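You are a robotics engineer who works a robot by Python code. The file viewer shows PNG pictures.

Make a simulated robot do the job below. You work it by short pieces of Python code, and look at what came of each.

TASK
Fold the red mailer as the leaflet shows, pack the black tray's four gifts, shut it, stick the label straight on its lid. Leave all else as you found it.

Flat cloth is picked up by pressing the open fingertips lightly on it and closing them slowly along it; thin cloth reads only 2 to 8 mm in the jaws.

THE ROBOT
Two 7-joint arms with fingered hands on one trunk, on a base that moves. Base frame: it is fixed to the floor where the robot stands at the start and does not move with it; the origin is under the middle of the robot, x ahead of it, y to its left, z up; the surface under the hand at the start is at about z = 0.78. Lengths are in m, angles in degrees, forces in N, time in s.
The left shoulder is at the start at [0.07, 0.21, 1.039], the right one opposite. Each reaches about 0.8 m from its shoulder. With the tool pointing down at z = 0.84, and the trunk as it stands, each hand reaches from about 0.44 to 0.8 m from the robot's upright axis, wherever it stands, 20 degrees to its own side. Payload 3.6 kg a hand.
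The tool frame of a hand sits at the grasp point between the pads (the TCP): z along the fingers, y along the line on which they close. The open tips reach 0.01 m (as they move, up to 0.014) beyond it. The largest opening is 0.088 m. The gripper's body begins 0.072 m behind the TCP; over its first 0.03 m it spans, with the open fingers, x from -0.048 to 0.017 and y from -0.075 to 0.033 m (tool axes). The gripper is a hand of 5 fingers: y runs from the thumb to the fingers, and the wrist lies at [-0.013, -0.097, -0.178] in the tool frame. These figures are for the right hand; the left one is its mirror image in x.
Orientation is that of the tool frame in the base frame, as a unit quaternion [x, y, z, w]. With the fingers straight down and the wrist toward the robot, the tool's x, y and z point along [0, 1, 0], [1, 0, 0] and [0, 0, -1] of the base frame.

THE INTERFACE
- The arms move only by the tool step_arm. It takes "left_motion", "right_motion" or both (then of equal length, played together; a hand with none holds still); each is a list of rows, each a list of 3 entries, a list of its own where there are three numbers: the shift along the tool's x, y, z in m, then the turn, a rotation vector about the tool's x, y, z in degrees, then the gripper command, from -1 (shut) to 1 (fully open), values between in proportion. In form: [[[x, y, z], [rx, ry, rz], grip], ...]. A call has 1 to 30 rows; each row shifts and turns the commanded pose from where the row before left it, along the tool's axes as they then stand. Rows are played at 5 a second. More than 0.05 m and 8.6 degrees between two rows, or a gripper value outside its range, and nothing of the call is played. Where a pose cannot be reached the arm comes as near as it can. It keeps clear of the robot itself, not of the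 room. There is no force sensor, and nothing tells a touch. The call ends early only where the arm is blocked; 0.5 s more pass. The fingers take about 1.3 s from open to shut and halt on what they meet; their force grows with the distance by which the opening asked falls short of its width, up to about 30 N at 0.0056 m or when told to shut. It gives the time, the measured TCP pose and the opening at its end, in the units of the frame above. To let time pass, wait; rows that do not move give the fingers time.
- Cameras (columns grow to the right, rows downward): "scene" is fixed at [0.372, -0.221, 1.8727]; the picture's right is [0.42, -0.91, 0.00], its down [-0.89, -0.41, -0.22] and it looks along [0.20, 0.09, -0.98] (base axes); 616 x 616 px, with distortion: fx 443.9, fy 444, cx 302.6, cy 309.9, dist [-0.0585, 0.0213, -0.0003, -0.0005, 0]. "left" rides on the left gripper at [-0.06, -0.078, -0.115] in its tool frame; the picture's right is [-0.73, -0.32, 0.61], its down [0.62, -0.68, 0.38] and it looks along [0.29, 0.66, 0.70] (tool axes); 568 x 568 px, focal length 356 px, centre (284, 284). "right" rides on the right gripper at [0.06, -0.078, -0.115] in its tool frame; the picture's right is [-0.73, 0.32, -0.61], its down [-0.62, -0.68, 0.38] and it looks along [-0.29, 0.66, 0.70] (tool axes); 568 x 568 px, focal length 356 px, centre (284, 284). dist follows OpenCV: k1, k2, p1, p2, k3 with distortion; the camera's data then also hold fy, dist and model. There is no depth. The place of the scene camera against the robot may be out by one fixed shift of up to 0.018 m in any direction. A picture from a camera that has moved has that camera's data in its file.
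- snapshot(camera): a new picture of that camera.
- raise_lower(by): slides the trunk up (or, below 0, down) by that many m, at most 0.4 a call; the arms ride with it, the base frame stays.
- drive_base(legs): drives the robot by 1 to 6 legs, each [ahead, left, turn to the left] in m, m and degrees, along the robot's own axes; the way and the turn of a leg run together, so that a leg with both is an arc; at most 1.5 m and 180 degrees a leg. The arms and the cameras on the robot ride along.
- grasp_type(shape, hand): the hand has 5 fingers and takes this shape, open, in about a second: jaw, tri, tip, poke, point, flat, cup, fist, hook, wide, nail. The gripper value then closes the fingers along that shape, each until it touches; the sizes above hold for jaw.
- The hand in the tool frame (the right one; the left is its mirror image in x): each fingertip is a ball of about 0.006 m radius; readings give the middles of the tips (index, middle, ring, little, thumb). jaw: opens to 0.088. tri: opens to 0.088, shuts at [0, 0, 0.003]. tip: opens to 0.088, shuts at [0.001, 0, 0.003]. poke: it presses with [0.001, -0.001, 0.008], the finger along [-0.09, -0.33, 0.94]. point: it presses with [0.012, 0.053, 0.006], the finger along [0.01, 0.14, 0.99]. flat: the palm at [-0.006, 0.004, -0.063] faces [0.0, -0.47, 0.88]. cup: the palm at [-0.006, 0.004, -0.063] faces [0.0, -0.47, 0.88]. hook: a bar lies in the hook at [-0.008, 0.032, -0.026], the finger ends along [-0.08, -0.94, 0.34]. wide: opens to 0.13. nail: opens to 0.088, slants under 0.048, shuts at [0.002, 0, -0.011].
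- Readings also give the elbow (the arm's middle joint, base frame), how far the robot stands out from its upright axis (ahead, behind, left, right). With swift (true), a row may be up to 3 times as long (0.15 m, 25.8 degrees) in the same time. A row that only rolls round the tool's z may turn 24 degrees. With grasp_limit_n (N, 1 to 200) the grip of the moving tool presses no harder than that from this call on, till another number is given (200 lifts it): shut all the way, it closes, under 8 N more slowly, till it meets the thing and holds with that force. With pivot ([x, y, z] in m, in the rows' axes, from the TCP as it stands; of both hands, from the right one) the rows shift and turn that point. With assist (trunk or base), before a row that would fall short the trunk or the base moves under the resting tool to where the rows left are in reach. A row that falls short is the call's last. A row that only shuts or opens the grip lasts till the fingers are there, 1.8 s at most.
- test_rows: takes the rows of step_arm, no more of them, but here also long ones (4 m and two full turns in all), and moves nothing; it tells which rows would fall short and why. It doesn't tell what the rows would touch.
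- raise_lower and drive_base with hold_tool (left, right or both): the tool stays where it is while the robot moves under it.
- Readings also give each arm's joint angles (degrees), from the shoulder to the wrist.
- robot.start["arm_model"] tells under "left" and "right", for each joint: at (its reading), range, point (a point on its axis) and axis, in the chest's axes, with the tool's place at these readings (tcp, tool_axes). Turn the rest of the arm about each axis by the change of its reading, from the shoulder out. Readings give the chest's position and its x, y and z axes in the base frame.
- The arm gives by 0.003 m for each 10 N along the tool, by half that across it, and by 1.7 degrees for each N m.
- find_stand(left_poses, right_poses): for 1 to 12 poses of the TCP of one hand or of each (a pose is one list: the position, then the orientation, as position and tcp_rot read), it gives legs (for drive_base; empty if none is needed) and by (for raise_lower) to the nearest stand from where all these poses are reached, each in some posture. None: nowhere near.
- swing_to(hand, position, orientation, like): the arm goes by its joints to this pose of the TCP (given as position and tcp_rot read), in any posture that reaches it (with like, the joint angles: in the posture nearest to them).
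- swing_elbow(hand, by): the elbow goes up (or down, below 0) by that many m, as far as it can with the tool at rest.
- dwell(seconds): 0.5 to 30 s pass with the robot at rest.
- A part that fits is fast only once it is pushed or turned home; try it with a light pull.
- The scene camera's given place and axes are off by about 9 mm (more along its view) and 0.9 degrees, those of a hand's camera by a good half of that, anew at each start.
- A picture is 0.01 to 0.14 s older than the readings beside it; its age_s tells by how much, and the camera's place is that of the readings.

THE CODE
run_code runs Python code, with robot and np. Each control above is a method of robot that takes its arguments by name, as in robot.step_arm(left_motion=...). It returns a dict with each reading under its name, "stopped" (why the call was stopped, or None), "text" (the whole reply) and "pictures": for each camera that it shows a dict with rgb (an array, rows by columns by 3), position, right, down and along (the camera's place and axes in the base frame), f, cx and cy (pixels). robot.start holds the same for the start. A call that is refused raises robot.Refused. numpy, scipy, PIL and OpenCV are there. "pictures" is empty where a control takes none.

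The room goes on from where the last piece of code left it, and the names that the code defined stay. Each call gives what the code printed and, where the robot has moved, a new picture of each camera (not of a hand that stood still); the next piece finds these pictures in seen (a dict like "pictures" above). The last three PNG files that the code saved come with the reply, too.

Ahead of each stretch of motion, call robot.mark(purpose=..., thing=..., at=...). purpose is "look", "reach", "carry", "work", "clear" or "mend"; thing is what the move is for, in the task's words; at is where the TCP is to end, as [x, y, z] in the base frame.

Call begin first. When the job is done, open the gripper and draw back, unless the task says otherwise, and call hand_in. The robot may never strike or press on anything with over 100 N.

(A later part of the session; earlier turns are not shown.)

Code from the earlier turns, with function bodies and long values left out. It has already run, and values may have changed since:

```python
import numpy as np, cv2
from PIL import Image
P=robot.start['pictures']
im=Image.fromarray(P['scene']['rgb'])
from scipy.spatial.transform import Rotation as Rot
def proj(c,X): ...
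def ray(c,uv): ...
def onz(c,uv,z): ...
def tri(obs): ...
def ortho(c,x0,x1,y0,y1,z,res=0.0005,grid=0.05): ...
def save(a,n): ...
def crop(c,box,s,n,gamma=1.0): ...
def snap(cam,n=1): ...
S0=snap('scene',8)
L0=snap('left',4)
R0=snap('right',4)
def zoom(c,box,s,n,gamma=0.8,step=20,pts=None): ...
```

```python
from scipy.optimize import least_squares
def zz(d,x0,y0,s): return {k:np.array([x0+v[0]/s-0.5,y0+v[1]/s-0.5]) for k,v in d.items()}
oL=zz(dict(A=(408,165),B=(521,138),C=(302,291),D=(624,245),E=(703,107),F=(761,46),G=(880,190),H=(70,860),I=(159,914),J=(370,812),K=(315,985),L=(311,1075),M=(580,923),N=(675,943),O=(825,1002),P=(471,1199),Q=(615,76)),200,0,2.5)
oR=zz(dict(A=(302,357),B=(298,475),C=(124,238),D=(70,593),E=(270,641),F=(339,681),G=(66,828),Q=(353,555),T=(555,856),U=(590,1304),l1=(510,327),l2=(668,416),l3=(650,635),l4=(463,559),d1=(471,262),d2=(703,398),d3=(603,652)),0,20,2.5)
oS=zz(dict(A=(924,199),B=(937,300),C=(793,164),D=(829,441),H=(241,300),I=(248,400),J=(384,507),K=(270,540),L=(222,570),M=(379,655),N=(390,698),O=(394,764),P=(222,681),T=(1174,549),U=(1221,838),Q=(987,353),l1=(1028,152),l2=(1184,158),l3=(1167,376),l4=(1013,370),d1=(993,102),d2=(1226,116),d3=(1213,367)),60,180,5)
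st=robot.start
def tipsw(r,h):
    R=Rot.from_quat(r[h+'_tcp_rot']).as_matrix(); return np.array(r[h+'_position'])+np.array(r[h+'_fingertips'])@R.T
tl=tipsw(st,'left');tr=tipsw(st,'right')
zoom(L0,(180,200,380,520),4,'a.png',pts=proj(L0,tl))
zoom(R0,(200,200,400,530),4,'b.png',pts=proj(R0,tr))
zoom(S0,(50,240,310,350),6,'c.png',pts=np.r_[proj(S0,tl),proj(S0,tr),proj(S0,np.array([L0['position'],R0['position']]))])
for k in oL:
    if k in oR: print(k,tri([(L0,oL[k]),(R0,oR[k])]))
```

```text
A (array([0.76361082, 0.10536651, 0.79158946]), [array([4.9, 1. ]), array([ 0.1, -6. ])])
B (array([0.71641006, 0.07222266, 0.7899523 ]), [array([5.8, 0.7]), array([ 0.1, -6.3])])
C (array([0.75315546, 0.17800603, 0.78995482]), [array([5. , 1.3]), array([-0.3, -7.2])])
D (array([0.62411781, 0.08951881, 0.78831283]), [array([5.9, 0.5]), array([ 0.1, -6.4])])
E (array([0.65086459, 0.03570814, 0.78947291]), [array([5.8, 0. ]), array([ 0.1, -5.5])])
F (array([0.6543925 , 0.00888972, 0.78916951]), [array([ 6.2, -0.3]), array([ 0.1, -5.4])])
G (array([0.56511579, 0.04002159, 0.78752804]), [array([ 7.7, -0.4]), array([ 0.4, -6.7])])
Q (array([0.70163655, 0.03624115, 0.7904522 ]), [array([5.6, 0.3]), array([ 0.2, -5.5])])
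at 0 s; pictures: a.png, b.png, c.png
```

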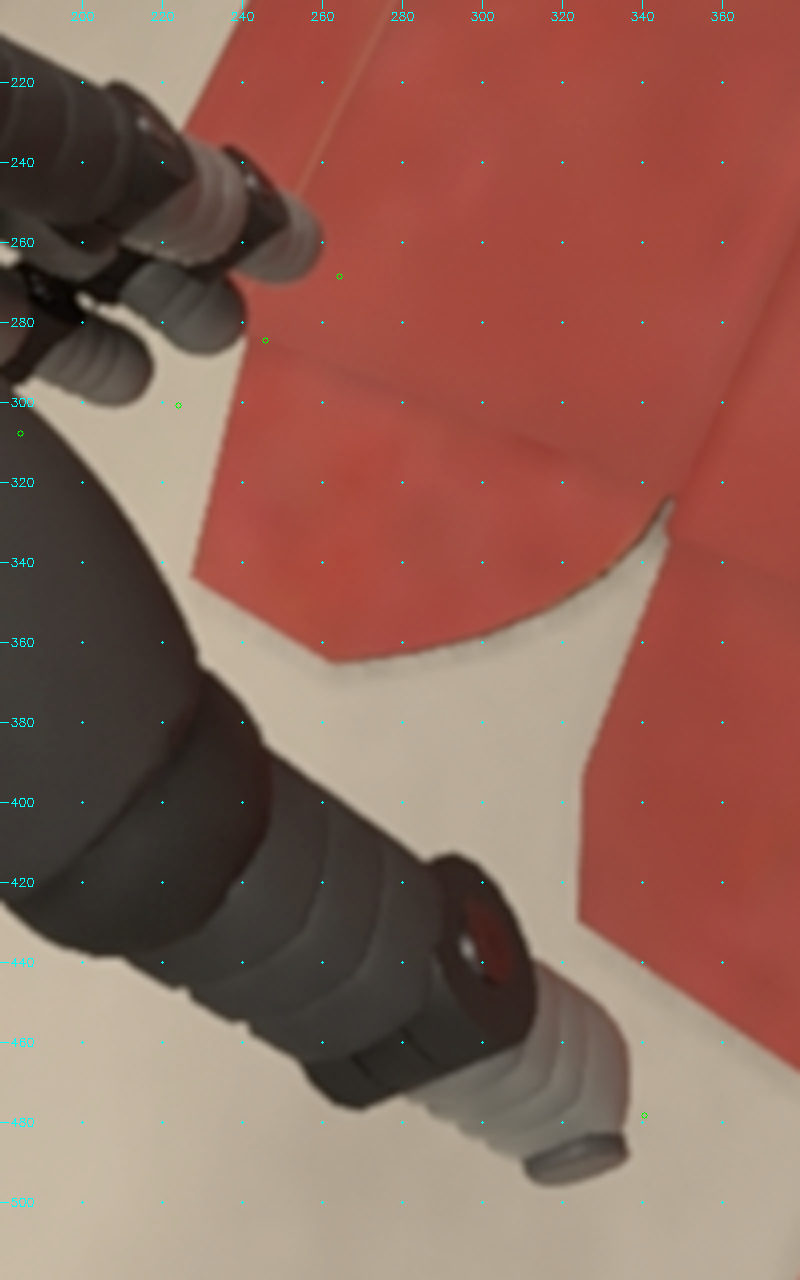

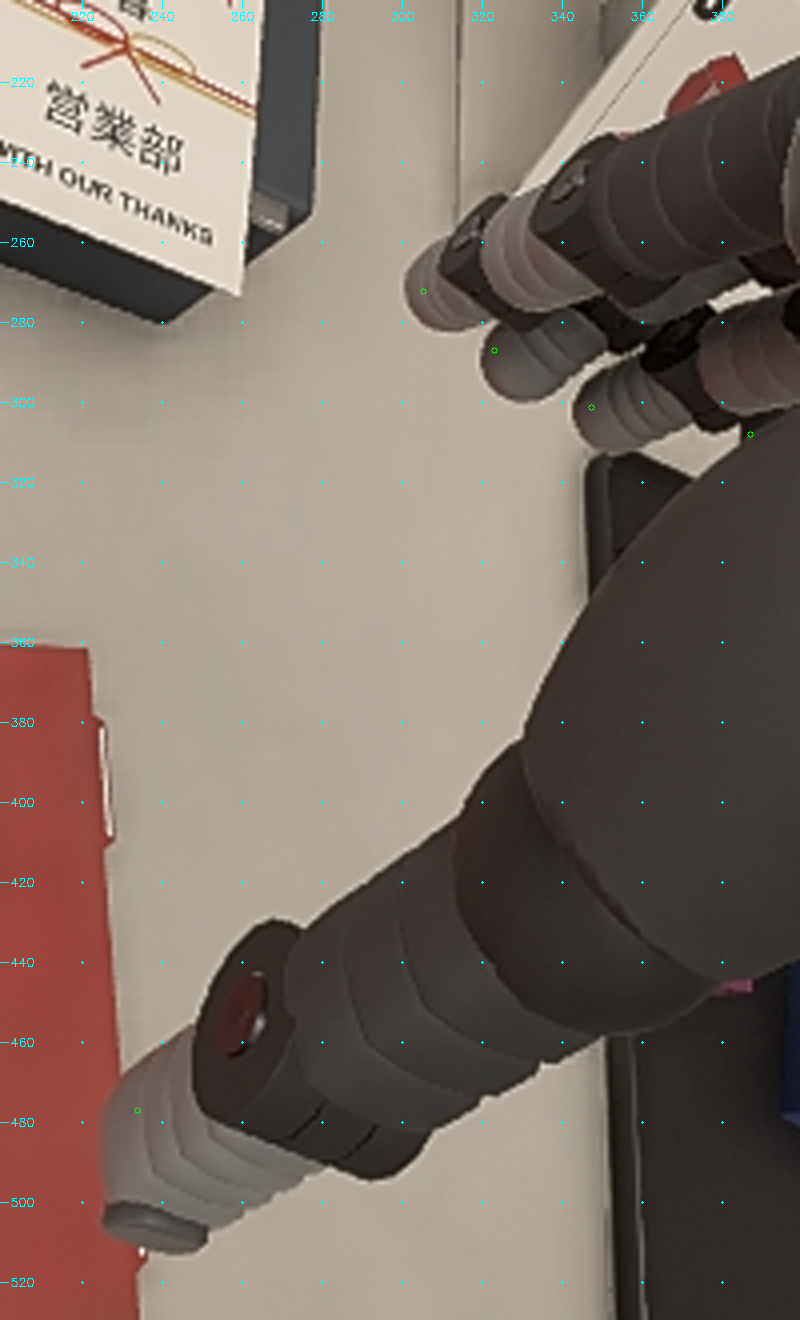

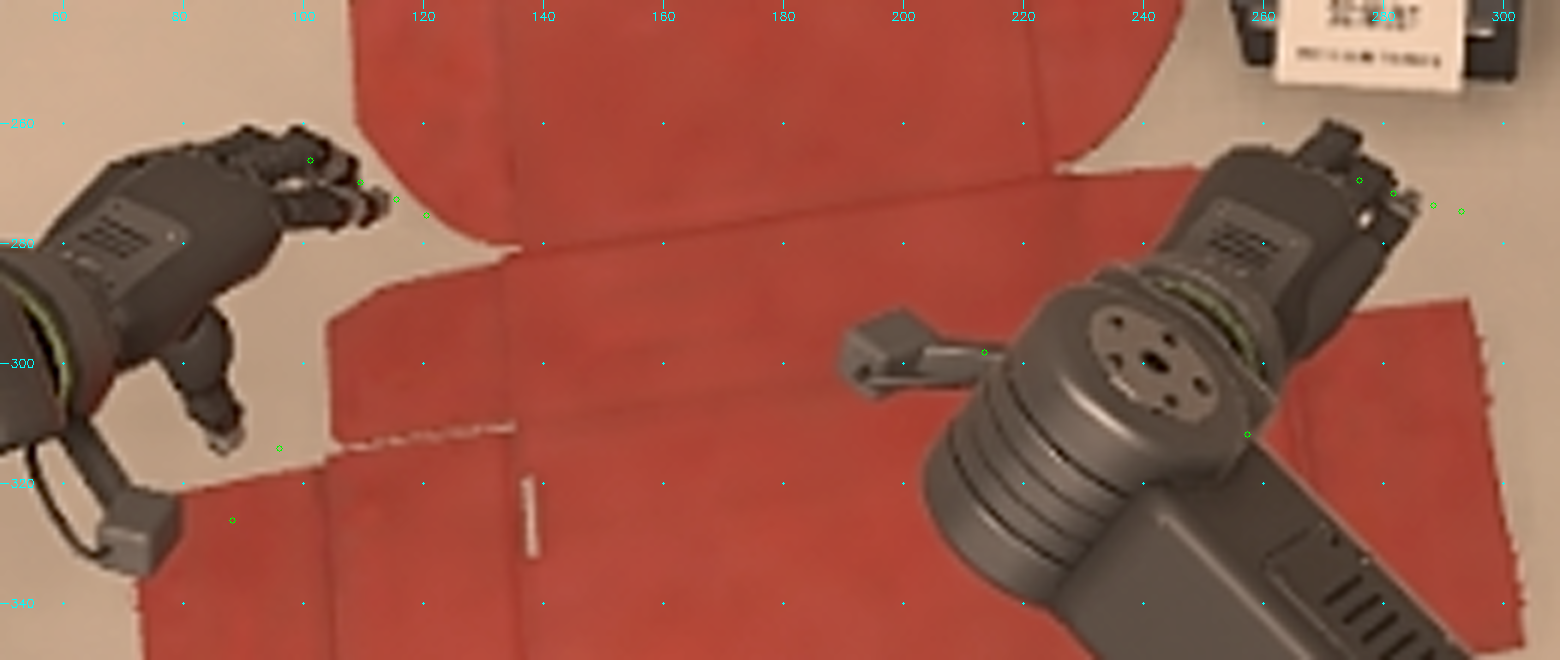

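```python
def adj(c,p):
    # p: 3 shift in camera axes (m), 3 rot in camera axes (rad)
    M=np.stack([c['right'],c['down'],c['along']],1)
    u,_,vt=np.linalg.svd(M);M=u@vt
    M2=M@Rot.from_rotvec(p[3:6]).as_matrix()
    d=dict(c); d['position']=np.asarray(c['position'])+M@p[:3]; d['right'],d['down'],d['along']=M2.T
    return d
keys=sorted(set(oL)|set(oR)|set(oS))
X0=[]
for k in keys:
    ob=[(c,o[k]) for c,o in ((L0,oL),(R0,oR),(S0,oS)) if k in o]
    X0.append(onz(ob[0][0],ob[0][1],0.785))
X0=np.array(X0)
tipL={0:(249.5,259.5),1:(230.5,277.5),2:(208,291),4:(320,474)}
tipR={0:(311,271),1:(330.5,289),2:(353,302),4:(241,491)}
tipS=[(tl[0],(111.5,273.2)),(tl[4],(87,312)),(tr[3],(283.5,273.5))]
flat=['G','M','N','O','Q','d3']
def res(v):
    pL,pR,pS=v[:6],v[6:12],v[12:18]; zt=v[18]; off=v[19:22]; offt=v[22:25]; X=v[25:].reshape(-1,3)
    cL,cR,cS=adj(L0,pL),adj(R0,pR),adj(S0,pS); r=[]
    for i,k in enumerate(keys):
        for c,o,s in ((cL,oL,0.7),(cR,oR,0.7),(cS,oS,0.4)):
            if k in o: r+=list((proj(c,X[i])-o[k])/s)
        if k in flat: r.append((X[i,2]-zt-(0.0015 if k in 'GMNO' else 0))/0.0007)
    for j,uv in tipL.items():
        o=offt if j==4 else off
        r+=list((proj(cL,tl[j]+o*[1,-1,1])-uv)/(4 if j==4 else 2))
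    for j,uv in tipR.items():
        o=offt if j==4 else off
        r+=list((proj(cR,tr[j]+o)-uv)/(4 if j==4 else 2))
    for Xp,uv in tipS: r+=list((proj(cS,Xp)-uv)/1.0)
    r+=list(pL[:3]/0.003)+list(pL[3:]/0.006)+list(pR[:3]/0.003)+list(pR[3:]/0.006)+list(pS[:3]/0.011)+list(pS[3:]/0.01)
    r+=list(off/0.002)+list(offt/0.003)+[(zt-0.78)/0.01]
    return np.array(r)
s=least_squares(res,np.r_[np.zeros(18),0.78,np.zeros(6),X0.ravel()],x_scale=0.001)
v=s.x;np.set_printoptions(precision=4,suppress=True,linewidth=150)
print(s.cost,len(s.fun));print(v[:6],v[6:12],v[12:18],v[18],v[19:25],sep='\n')
cov=np.linalg.inv(s.jac.T@s.jac);print(np.sqrt(np.diag(cov))[:31])
XX=dict(zip(keys,v[25:].reshape(-1,3)))
for k in keys: print(k,XX[k])
CAL={'left':v[:6],'right':v[6:12],'scene':v[12:18]}
```

```text
15.372543427324182 167
[ 0.0059  0.0018  0.0002 -0.0108  0.0082 -0.0014]
[-0.002  -0.0012  0.0002 -0.0009 -0.0029  0.006 ]
[ 0.0117  0.0046 -0.004   0.0032  0.0085 -0.0051]
0.7826696822230295
[ 0.0004  0.0001  0.0007 -0.0021 -0.0006 -0.    ]
[0.0013 0.0014 0.0016 0.0037 0.0044 0.0032 0.0014 0.0013 0.0016 0.0043 0.0045 0.0033 0.005  0.0057 0.0051 0.0054 0.0048 0.0029 0.0025 0.0016 0.0011
 0.0015 0.0014 0.0018 0.0026 0.0027 0.0011 0.0029 0.0024 0.001  0.0028]
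A [0.7639 0.1058 0.784 ]
B [0.7155 0.0728 0.7833]
C [0.7533 0.1789 0.7826]
D [0.622  0.0902 0.7832]
E [0.6489 0.0362 0.7837]
F [0.6527 0.0092 0.7831]
G [0.562  0.041  0.7838]
H [0.5615 0.4072 0.786 ]
I [0.5158 0.3778 0.7803]
J [0.4948 0.2833 0.7817]
K [0.4546 0.3281 0.7832]
L [0.43   0.3407 0.7864]
M [0.4253 0.2465 0.7841]
N [0.408  0.2297 0.7841]
O [0.3799 0.211  0.7842]
P [0.38   0.3111 0.787 ]
Q [0.7009 0.0365 0.7832]
T [ 0.644  -0.0967  0.787 ]
U [ 0.5196 -0.1802  0.7887]
d1 [0.8008 0.0759 0.8533]
d2 [ 0.8428 -0.0331  0.8546]
d3 [ 0.7436 -0.0724  0.7827]
l1 [0.7819 0.047  0.8575]
l2 [ 0.8124 -0.0243  0.856 ]
l3 [ 0.7041 -0.0656  0.8573]
l4 [0.6757 0.0039 0.8577]
at 0 s; pictures: none, as the robot has not moved
```

```python
def cal(c,name): return adj(c,CAL[name])
cS,cL,cR=cal(S0,'scene'),cal(L0,'left'),cal(R0,'right')
d=XX['M']-XX['G']; print(np.degrees(np.arctan2(d[1],d[0]))-90,np.linalg.norm(d))
d=XX['H']-XX['A']; print(np.degrees(np.arctan2(d[1],d[0]))-90,np.linalg.norm(d))
fl=onz(cS,(60+404/5-.5,180+982/5-.5),0.784); fr=onz(cS,(60+902/5-.5,180+904/5-.5),0.784); print(fl,fr)
ctr=(fl+fr+XX['M']+XX['G'])/4;print(ctr)
class Fr:
    def __init__(s,o,yaw):
        s.o=np.array(o,float);s.yaw=yaw;s.R=Rot.from_euler('z',yaw,degrees=True).as_matrix()
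    def w(s,p): return s.o+np.asarray(p,float)@s.R.T
    def l(s,p): return (np.asarray(p,float)-s.o)@s.R
ZT=0.7825
B=Fr([ctr[0],ctr[1],ZT],33.7)
def orthoF(c,F,x0,x1,y0,y1,z,res=0.0005,grid=0.02,lab=2,gamma=0.8):
    xs=np.arange(x1,x0,-res); ys=np.arange(y1,y0,-res)
    X,Y=np.meshgrid(xs,ys,indexing='ij')
    Pn=F.w(np.stack([X,Y,np.full_like(X,z)],-1))
    uv=proj(c,Pn).astype(np.float32)
    o=cv2.remap(c['rgb'],uv[...,0],uv[...,1],cv2.INTER_CUBIC)
    o[((Pn-c['position'])@c['along'])<=0]=0
    o=(255*(o/255.)**gamma).astype(np.uint8)
    if grid:
        I=range(int(np.ceil(x0/grid)),int(np.floor(x1/grid))+1);J=range(int(np.ceil(y0/grid)),int(np.floor(y1/grid))+1)
        for i in I:
            r=int(round((x1-i*grid)/res))
            if i%lab==0: cv2.putText(o,'%d'%round(i*grid*1000),(2,r+4),0,0.42,(0,255,255),1)
            for j in J: cv2.circle(o,(int(round((y1-j*grid)/res)),r),1,(0,255,255),-1)
        for j in J:
            if j%lab==0: cv2.putText(o,'%d'%round(j*grid*1000),(int((y1-j*grid)/res)-12,12),0,0.42,(0,255,255),1)
    return o
for n,c in (('a',cS),('b',cL),('c',cR)):
    save(orthoF(c,B,-0.2,0.42,-0.32,0.32,0.002),n+'.png')
for k in keys: print(k,(B.l(XX[k])*1000).round(1))
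```

```text
33.63994294233497 0.24686815208283172
33.88029004153174 0.36303324996442843
[0.2869 0.1536 0.784 ] [ 0.4245 -0.0512  0.784 ]
[0.4247 0.0975 0.784 ]
A [ 286.9 -181.3    1.5]
B [ 228.3 -181.9    0.8]
C [ 318.6 -114.6    0.1]
D [ 160.1 -115.6    0.7]
E [ 152.6 -175.5    1.2]
F [ 140.7 -200.     0.6]
G [  82.9 -123.2    1.3]
H [285.7 181.8   3.5]
I [231.4 182.7  -2.2]
J [161.5 115.7  -0.8]
K [152.9 175.3   0.7]
L [139.4 199.4   3.9]
M [ 83.2 123.7   1.6]
N [ 59.5 119.2   1.6]
O [ 25.8 119.3   1.7]
P [ 81.4 202.5   4.5]
Q [ 196.  -204.     0.7]
T [  74.7 -283.2    4.5]
U [ -75.1 -283.7    6.2]
d1 [ 301.  -226.7   70.8]
d2 [ 275.4 -340.7   72.1]
d3 [ 171.1 -318.3    0.2]
l1 [ 269.2 -240.2   75. ]
l2 [ 255.  -316.5   73.5]
l3 [ 142.  -290.8   74.8]
l4 [ 156.9 -217.1   75.2]
at 0 s; pictures: a.png, b.png, c.png
```

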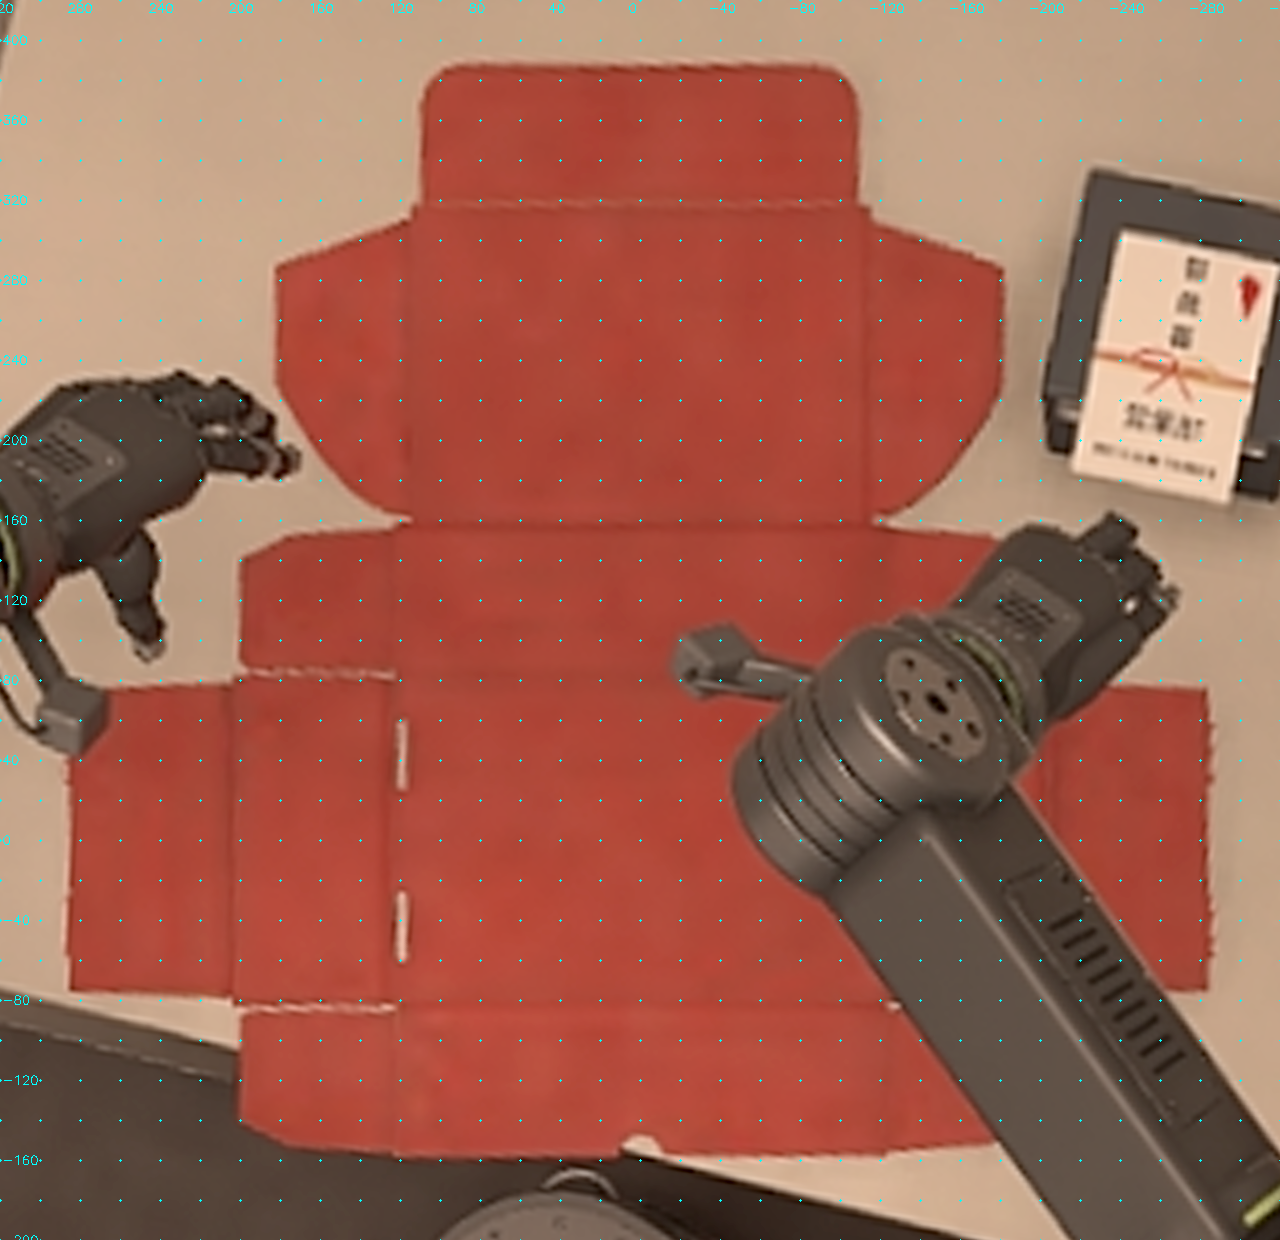

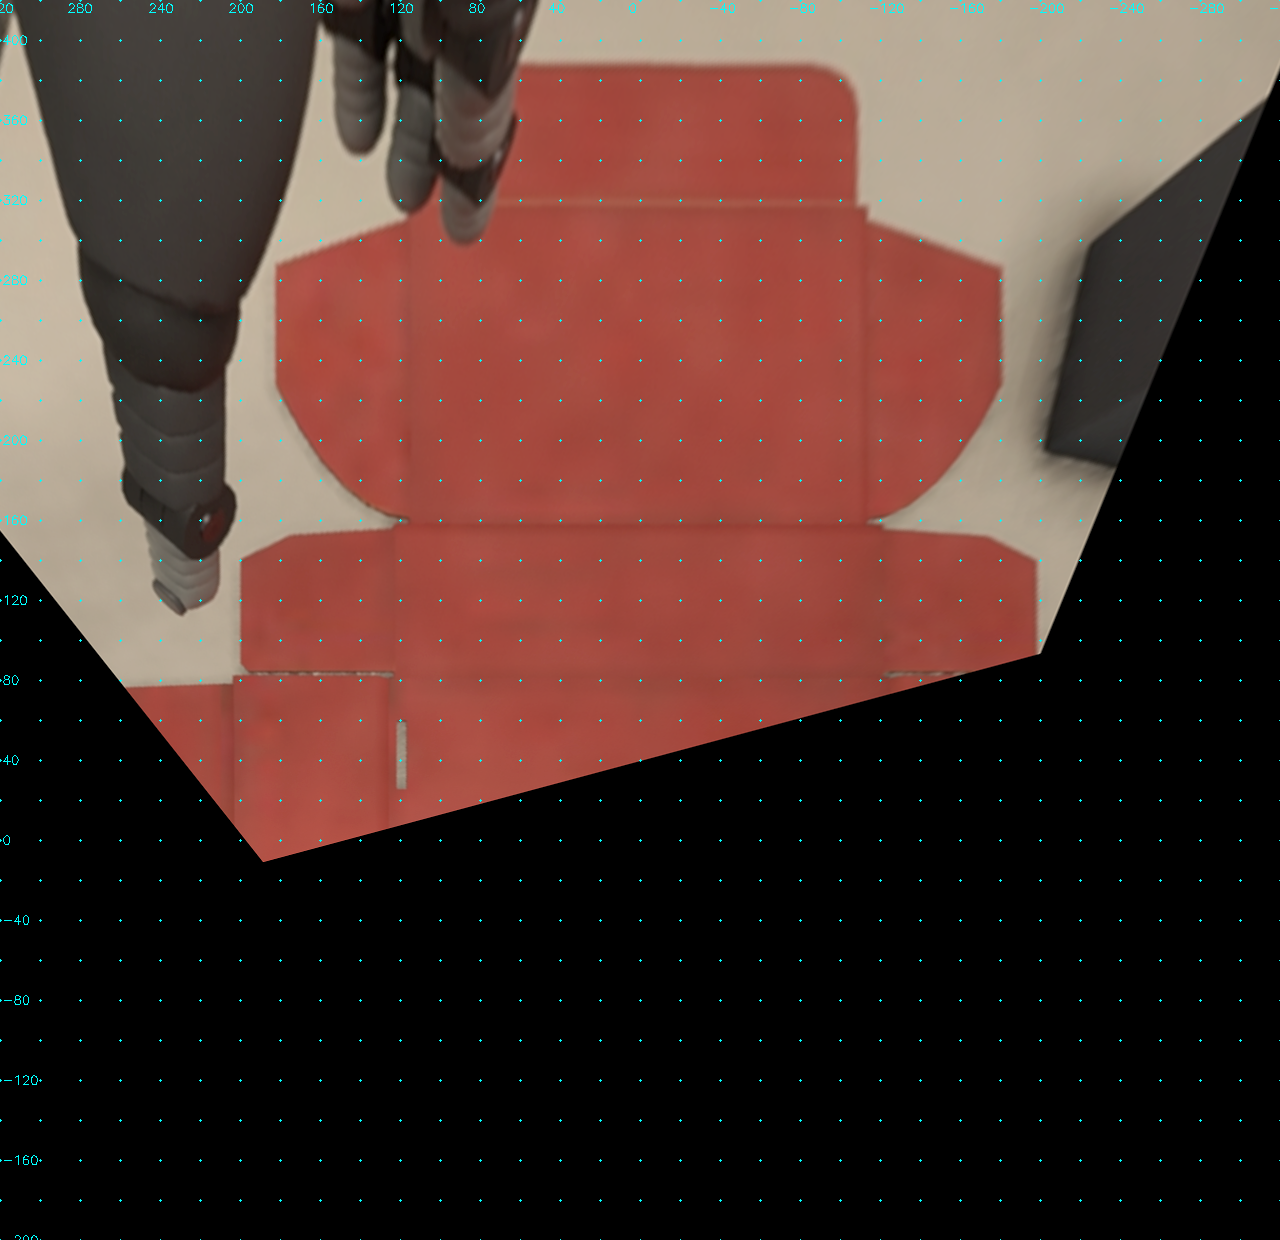

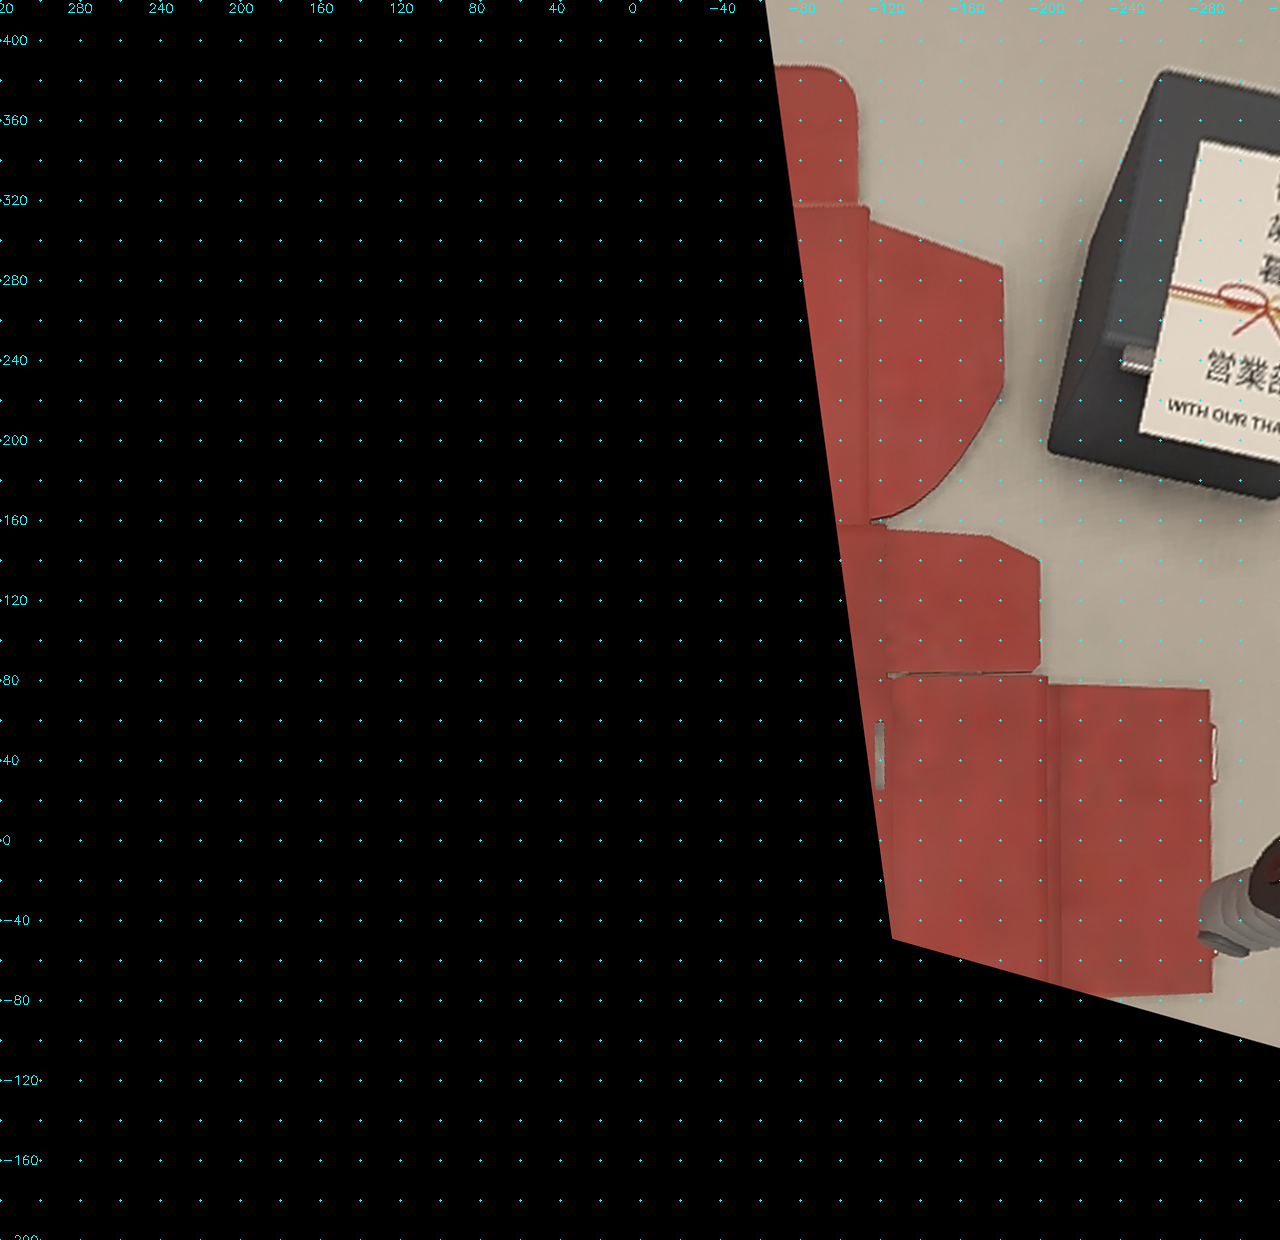

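```python
AM=robot.start['arm_model']
def rotm(ax,a):
    x,y,z=ax;c=np.cos(a);s=np.sin(a);C=1-c
    return np.array([[c+x*x*C,x*y*C-z*s,x*z*C+y*s],[y*x*C+z*s,c+y*y*C,y*z*C-x*s],[z*x*C-y*s,z*y*C+x*s,c+z*z*C]])
_A={h:dict(at=np.array(AM[h]['at']),P=np.array(AM[h]['point']),A=np.array(AM[h]['axis'])/np.linalg.norm(AM[h]['axis'],axis=1)[:,None],tcp=np.array(AM[h]['tcp']),T=Rot.from_matrix(np.array(AM[h]['tool_axes']).T).as_matrix(),rng=np.array(AM[h]['range'])) for h in AM}
def fk(h,q):
    m=_A[h];R=np.eye(3);t=np.zeros(3);Ps=[];As=[]
    for i in range(7):
        Ps.append(R@m['P'][i]+t);As.append(R@m['A'][i])
        Ri=rotm(m['A'][i],np.radians(q[i]-m['at'][i]))
        t=R@(m['P'][i]-Ri@m['P'][i])+t;R=R@Ri
    return R@m['tcp']+t,R@m['T'],np.array(Ps),np.array(As)
def ik(h,p,R,q0,it=60,pref=0.3):
    m=_A[h];q=np.array(q0,float);lo,hi=m['rng'].T;mid=(lo+hi)/2;hw=(hi-lo)/2
    for k in range(it):
        pp,RR,Ps,As=fk(h,q)
        e=np.r_[p-pp,0.2*Rot.from_matrix(R@RR.T).as_rotvec()]
        J=np.r_[np.cross(As,pp-Ps).T,0.2*As.T]
        s=(q-mid)/hw
        W=np.diag(1/(1+30*np.abs(s)**12))
        Ji=W@J.T@np.linalg.inv(J@W@J.T+1e-5*np.eye(6))
        g=-pref*s**7*(k<it-10)
        dq=Ji@e+(np.eye(7)-np.linalg.pinv(J)@J)@g*0.5
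        dq*=min(1,0.25/(np.abs(dq).max()+1e-9))
        q=np.clip(q+np.degrees(dq),lo,hi)
    pp,RR,Ps,As=fk(h,q)
    return q,np.linalg.norm(p-pp),np.degrees(Rot.from_matrix(R@RR.T).magnitude()),np.minimum(q-lo,hi-q).min(),Ps
Rdown=np.array([[0,1,0],[1,0,0],[0,0,-1.]]).T
def ori(yaw=0,pitch=0,roll=0):
    # in a frame's axes: yaw of tool y from +x; pitch>0 lifts the fingers forward; roll about heading
    return Rot.from_euler('z',yaw,degrees=True).as_matrix()@Rot.from_euler('x',roll,degrees=True).as_matrix()@Rot.from_euler('y',-pitch,degrees=True).as_matrix()@Rdown
Q0={h:np.array(st[h+'_joint angles']) for h in ('left','right')}
for nm,uv in dict(tFL=(16,379),tBL=(75,134),tFR=(539,431),tBR=(531,170),trayFL=(360,391),trayFR=(470,399),trayBR=(471,259),trayBL=(367,250),leafL=(347,231),leafR=(505,247),nb1=(55,131),nb2=(3,340)).items():
    X=onz(cS,uv,ZT);print(nm,X,(B.l(X)*1000).round())
save(orthoF(cS,B,-0.45,0.45,-0.9,0.45,0.002,res=0.001,grid=0.05),'a.png')
```

```text
tFL [0.1473 0.4326 0.7825] [-45. 433.   0.]
tBL [0.7984 0.6601 0.7825] [623. 261.   0.]
tFR [ 0.5723 -0.7868  0.7825] [-368. -818.    0.]
tBR [ 1.2387 -0.5501  0.7825] [ 318. -990.    0.]
trayFL [ 0.4799 -0.3495  0.7825] [-202. -402.    0.]
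trayFR [ 0.5742 -0.6036  0.7825] [-265. -666.    0.]
trayBR [ 0.9161 -0.4824  0.7825] [  87. -755.    0.]
trayBL [ 0.8223 -0.2235  0.7825] [ 153. -488.    0.]
leafL [ 0.849  -0.1548  0.7825] [ 213. -445.    0.]
leafR [ 0.9874 -0.5547  0.7825] [ 106. -855.    0.]
nb1 [0.7832 0.7182 0.7825] [643. 318.   0.]
nb2 [0.2159 0.5166 0.7825] [ 59. 464.   0.]
at 0 s; pictures: a.png
```

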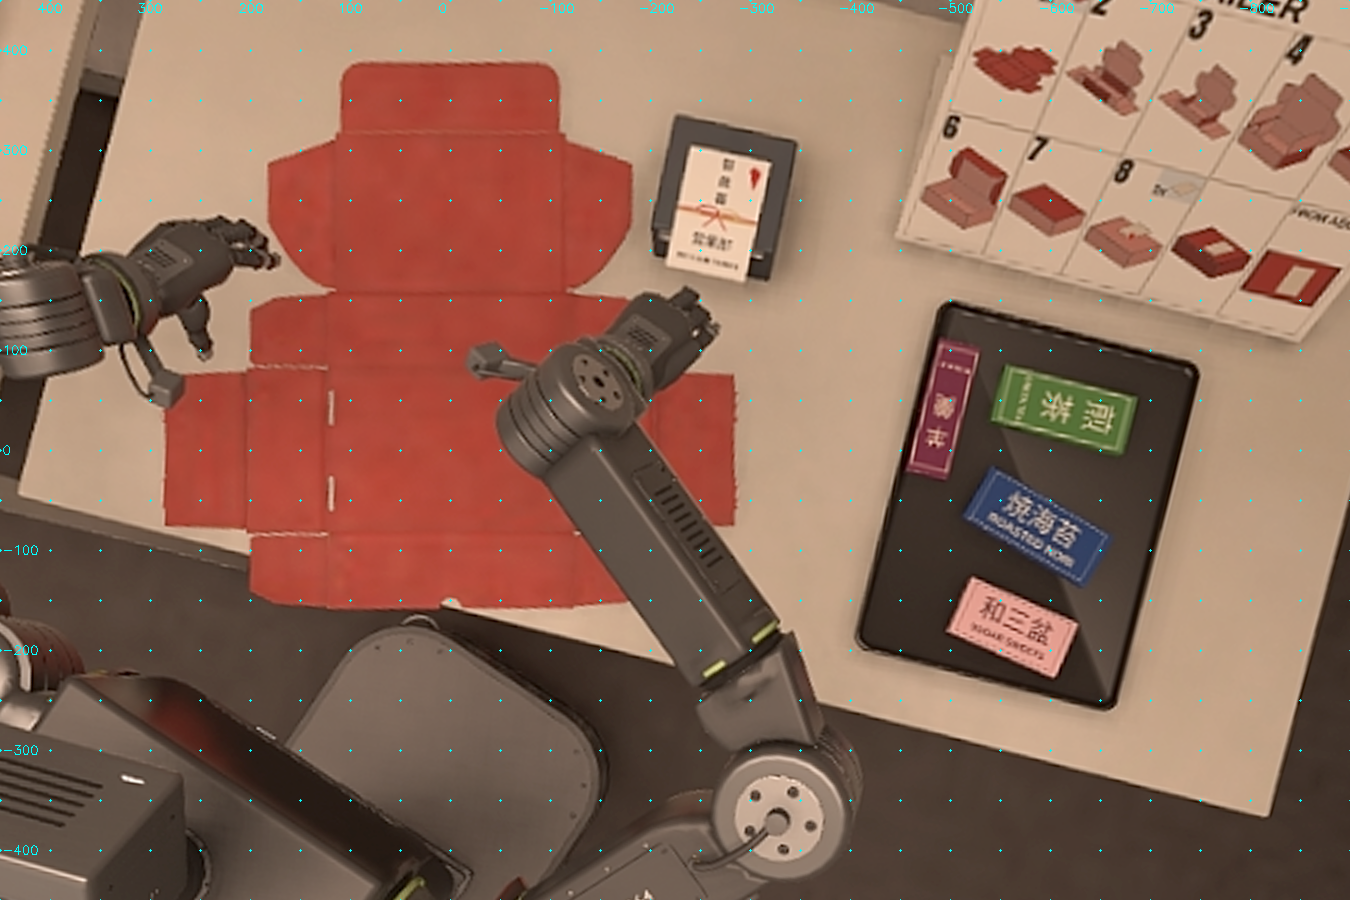

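```python
import time
rng=np.random.default_rng(0)
SEEDS={h:[Q0[h]]+[rng.uniform(_A[h]['rng'][:,0]*0.8+5,_A[h]['rng'][:,1]*0.8) for i in range(5)] for h in Q0}
def best(h,p,R,seeds=None):
    out=[]
    for s in (seeds or SEEDS[h]):
        q,e,a,mg,Ps=ik(h,p,R,s,it=40)
        out.append((e<0.001 and a<0.5,mg,q,Ps))
    return out
poses=[('hold',(0,0.03,0.009),-45,0),('hold90',(0,0.03,0.009),-90,0),('hold0',(0,0.03,0.009),0,0),('front',(-0.16,0.1,-0.01),-20,45),('front2',(-0.16,0.1,-0.01),-45,30),('nailB',(0.12,0.19,0.003),-90,10),('back',(0.10,0.08,0.05),-90,40),('side',(0,0.27,0.003),-90,10),('pinch',(0,0.122,0.03),-90,0),('ear',(-0.1,0.18,0.04),-60,10),('lidtop',(0.1,0.1,0.25),-30,40)]
t0=time.time()
for D in (0.5,0.55,0.6):
  for H in (1.04,1.14,1.24):
    ch=np.array([-D,0,H-ZT]); s=''
    for nm,p,y,pt in poses:
        o=best('left',np.array(p)-ch,ori(y,pt),[Q0['left']])
        s+=' %s:%s'%(nm,('%d'%o[0][1]) if o[0][0] else 'X')
    print(D,H,s)
print(time.time()-t0)
```

```text
0.5 1.04  hold:19 hold90:18 hold0:11 front:X front2:X nailB:2 back:5 side:8 pinch:15 ear:12 lidtop:28
0.5 1.14  hold:25 hold90:23 hold0:8 front:18 front2:14 nailB:X back:0 side:11 pinch:19 ear:20 lidtop:30
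0.5 1.24  hold:38 hold90:29 hold0:11 front:23 front2:35 nailB:X back:X side:11 pinch:25 ear:34 lidtop:36
0.55 1.04  hold:20 hold90:16 hold0:12 front:3 front2:5 nailB:X back:X side:4 pinch:13 ear:23 lidtop:31
0.55 1.14  hold:26 hold90:20 hold0:10 front:22 front2:20 nailB:X back:X side:6 pinch:16 ear:30 lidtop:43
0.55 1.24  hold:40 hold90:24 hold0:17 front:28 front2:41 nailB:X back:X side:X pinch:20 ear:43 lidtop:48
0.6 1.04  hold:20 hold90:13 hold0:12 front:10 front2:14 nailB:X back:X side:0 pinch:10 ear:29 lidtop:34
0.6 1.14  hold:28 hold90:15 hold0:12 front:28 front2:28 nailB:X back:X side:X pinch:12 ear:40 lidtop:48
0.6 1.24  hold:38 hold90:X hold0:23 front:35 front2:48 nailB:X back:X side:X pinch:12 ear:51 lidtop:57
3.6948509216308594
at 0 s; pictures: none, as the robot has not moved
```

```python
def mir(p,y,pt,ro=0): return (p[0],-p[1],p[2]),-y,pt,-ro
def scoop(psi,phi,roll=0): return ori(psi+180,-(90-phi),roll)
def tcp_for(tipw,R,tip): return np.array(tipw)-R@np.array(tip)
tipI=np.array([-0.005,0.049,0.002])
PL=[('hold',(0,0.03,0.009),ori(-45,0)),('front',(-0.16,0.1,-0.01),ori(-20,45)),('nailB',(0.12,0.18,0.003),ori(-80,10)),
 ('scB',tcp_for((0.125,0.2,0.007),scoop(-90,20),tipI),scoop(-90,20)),('scB70',tcp_for((0.125,0.2,0.007),scoop(-70,20),tipI),scoop(-70,20)),
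 ('scS',tcp_for((0,0.285,0.007),scoop(-90,20),tipI),scoop(-90,20)),('side',(0,0.27,0.003),ori(-90,10)),('pinch',(0,0.122,0.02),ori(-90,0))]
def evalstand(x,y,hd,H,h,PLs,seeds):
    F=Fr([x,y,H-ZT],hd); s=''
    for nm,p,R in PLs:
        o=[a for a in best(h,F.l(p),F.R.T@R,seeds) if a[0]]
        if o:
            b=max(o,key=lambda a:a[1]); s+=' %s:%d(j7 %d)'%(nm,b[1],b[2][6])
        else: s+=' %s:X'%nm
    return s
sd=[Q0['left'],Q0['left']+[0,0,0,0,0,0,100],Q0['left']+[0,0,0,0,0,0,-170]]
for (x,y,hd) in ((-0.46,0,0),(-0.5,0,0),(-0.48,0.08,-10)):
  for H in (1.04,1.12,1.2):
    print(x,y,hd,H,evalstand(x,y,hd,H,'left',PL,sd))
```

```text
-0.46 0 0 1.04  hold:22(j7 39) front:X nailB:15(j7 -65) scB:9(j7 108) scB70:16(j7 137) scS:8(j7 108) side:14(j7 -80) pinch:17(j7 -43)
-0.46 0 0 1.12  hold:28(j7 39) front:12(j7 103) nailB:18(j7 -75) scB:12(j7 103) scB70:20(j7 132) scS:15(j7 103) side:21(j7 -91) pinch:23(j7 -49)
-0.46 0 0 1.2  hold:37(j7 41) front:26(j7 114) nailB:19(j7 -88) scB:14(j7 95) scB70:26(j7 124) scS:21(j7 95) side:22(j7 -100) pinch:30(j7 -57)
-0.5 0 0 1.04  hold:24(j7 32) front:X nailB:11(j7 -72) scB:6(j7 101) scB70:15(j7 131) scS:7(j7 105) side:9(j7 -81) pinch:16(j7 -49)
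-0.5 0 0 1.12  hold:32(j7 32) front:14(j7 104) nailB:13(j7 -83) scB:8(j7 95) scB70:18(j7 126) scS:12(j7 100) side:13(j7 -90) pinch:21(j7 -55)
-0.5 0 0 1.2  hold:41(j7 34) front:32(j7 113) nailB:X scB:9(j7 84) scB70:22(j7 116) scS:17(j7 93) side:13(j7 -100) pinch:26(j7 -64)
-0.48 0.08 -10 1.04  hold:19(j7 50) front:X nailB:22(j7 -55) scB:12(j7 120) scB70:17(j7 150) scS:15(j7 120) side:24(j7 -70) pinch:21(j7 -31)
-0.48 0.08 -10 1.12  hold:25(j7 50) front:14(j7 90) nailB:27(j7 -65) scB:16(j7 115) scB70:23(j7 145) scS:24(j7 114) side:30(j7 -80) pinch:29(j7 -37)
-0.48 0.08 -10 1.2  hold:33(j7 51) front:22(j7 105) nailB:29(j7 -78) scB:19(j7 107) scB70:32(j7 137) scS:31(j7 107) side:32(j7 -90) pinch:37(j7 -45)
at 0 s; pictures: none, as the robot has not moved
```

```python
tgt=B.w([-0.48,0,0]); th=np.radians(33.7)
dxy=tgt[:2]-np.array([0,0])
al=Rot.from_euler('z',-th/2).as_matrix()[:2,:2]@dxy/(np.sin(th/2)/(th/2))
print(al)
robot.mark(purpose='reach',thing='red mailer',at=list(B.w([0.083,-0.056,0.326])))
r=robot.raise_lower(by=0.12); print(r['stopped'])
r=robot.drive_base(legs=[[float(al[0]),float(al[1]),33.7]]); print(r['text'])
last=r
print(B.l(r['chest position']),B.l(r['left_position']),B.l(r['right_position']))
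```

```text
[-0.0251 -0.1714]
None
t: 4.3
left_position: [0.2199, 0.2929, 1.0519]
left_tcp_rot: [0.469, 0.883, -0.001, 0.001]
left_opening: 0.0877
left_shape: jaw
left_fingertips: [[-0.0051, 0.0491, 0.0017], [0.0086, 0.0502, 0.0024], [0.0234, 0.05, 0.0005], [0.0361, 0.048, -0.0156], [-0.0003, -0.0507, 0.0009]]
left_joint angles: [86.2, 81.7, -69.3, 137.3, 71.6, -80.8, 56.1]
left_elbow: [-0.1445, 0.3301, 1.1637]
right_position: [0.5218, 0.0992, 1.1076]
right_tcp_rot: [0.469, 0.883, -0.003, 0.001]
right_opening: 0.0876
right_shape: jaw
right_fingertips: [[0.0045, 0.0486, 0.0031], [-0.0082, 0.0491, 0.0031], [-0.0232, 0.0499, -0.0002], [-0.0356, 0.0476, -0.0167], [0.0004, -0.05, 0.0007]]
right_joint angles: [110.7, 28.3, -93.5, 98.0, -106.0, 81.1, -108.7]
right_elbow: [0.4895, -0.2587, 1.2597]
trunk travel left (down, up): [-0.696, 0.244]
robot x, y, heading: [0.0237, -0.1717, 34.3]
stands out: [0.627, 0.267, 0.579, 0.39]
chest position: [0.0286, -0.169, 1.1606]
chest axes: [[0.8285, 0.56, -0.0029], [-0.5601, 0.8285, -0.0017], [0.0014, 0.003, 1.0]]
[-0.4774 -0.002   0.3781] [-0.0619  0.2762  0.2694] [ 0.0818 -0.0525  0.3251]
at 4 s; pictures: scene, right, left
```

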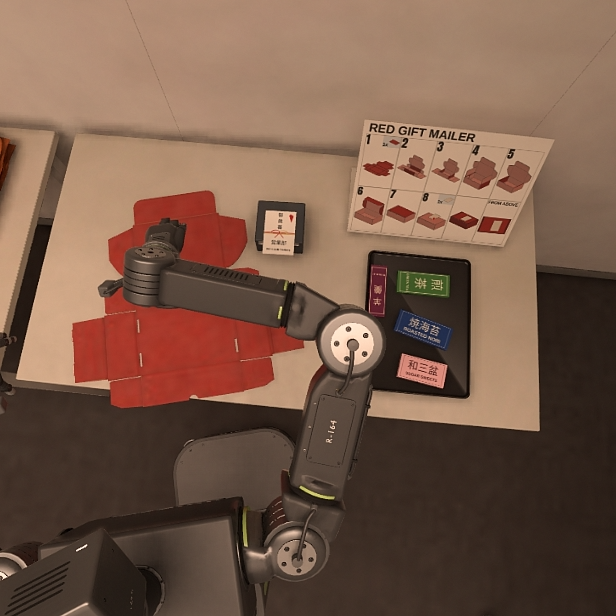

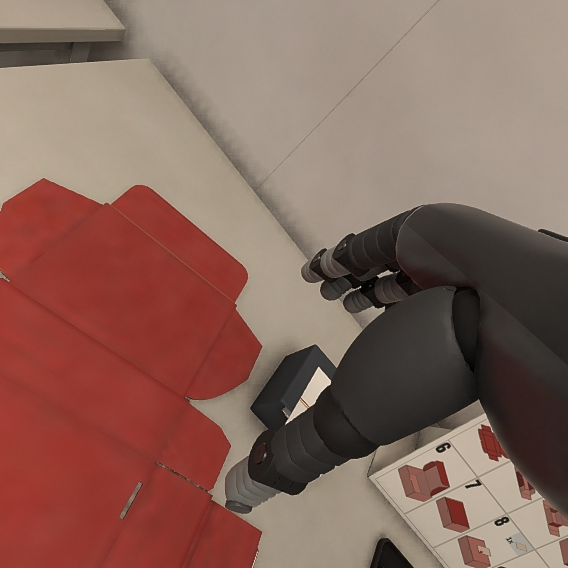

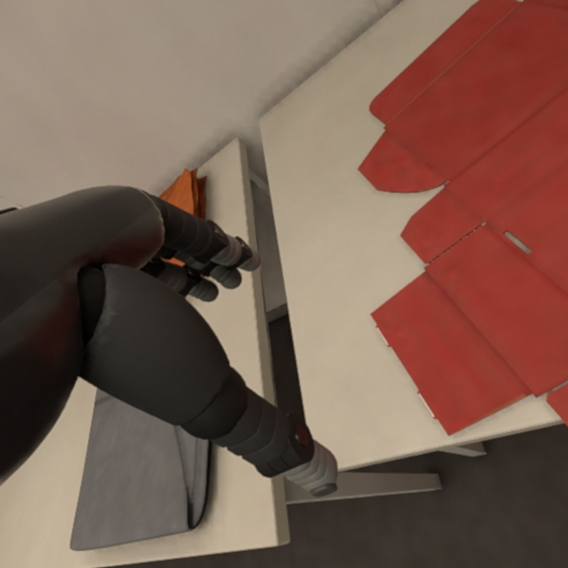

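```python
S1=snap('scene',4);L1=snap('left',4);R1=snap('right',4)
save(orthoF(cal(L1,'left'),B,-0.2,0.42,-0.32,0.32,0.002),'a.png')
save(orthoF(cal(R1,'right'),B,-0.2,0.42,-0.32,0.32,0.002),'b.png')
zoom(L1,(340,140,568,450),4.5,'c.png')
```

```text
at 4 s; pictures: a.png, b.png, c.png
```

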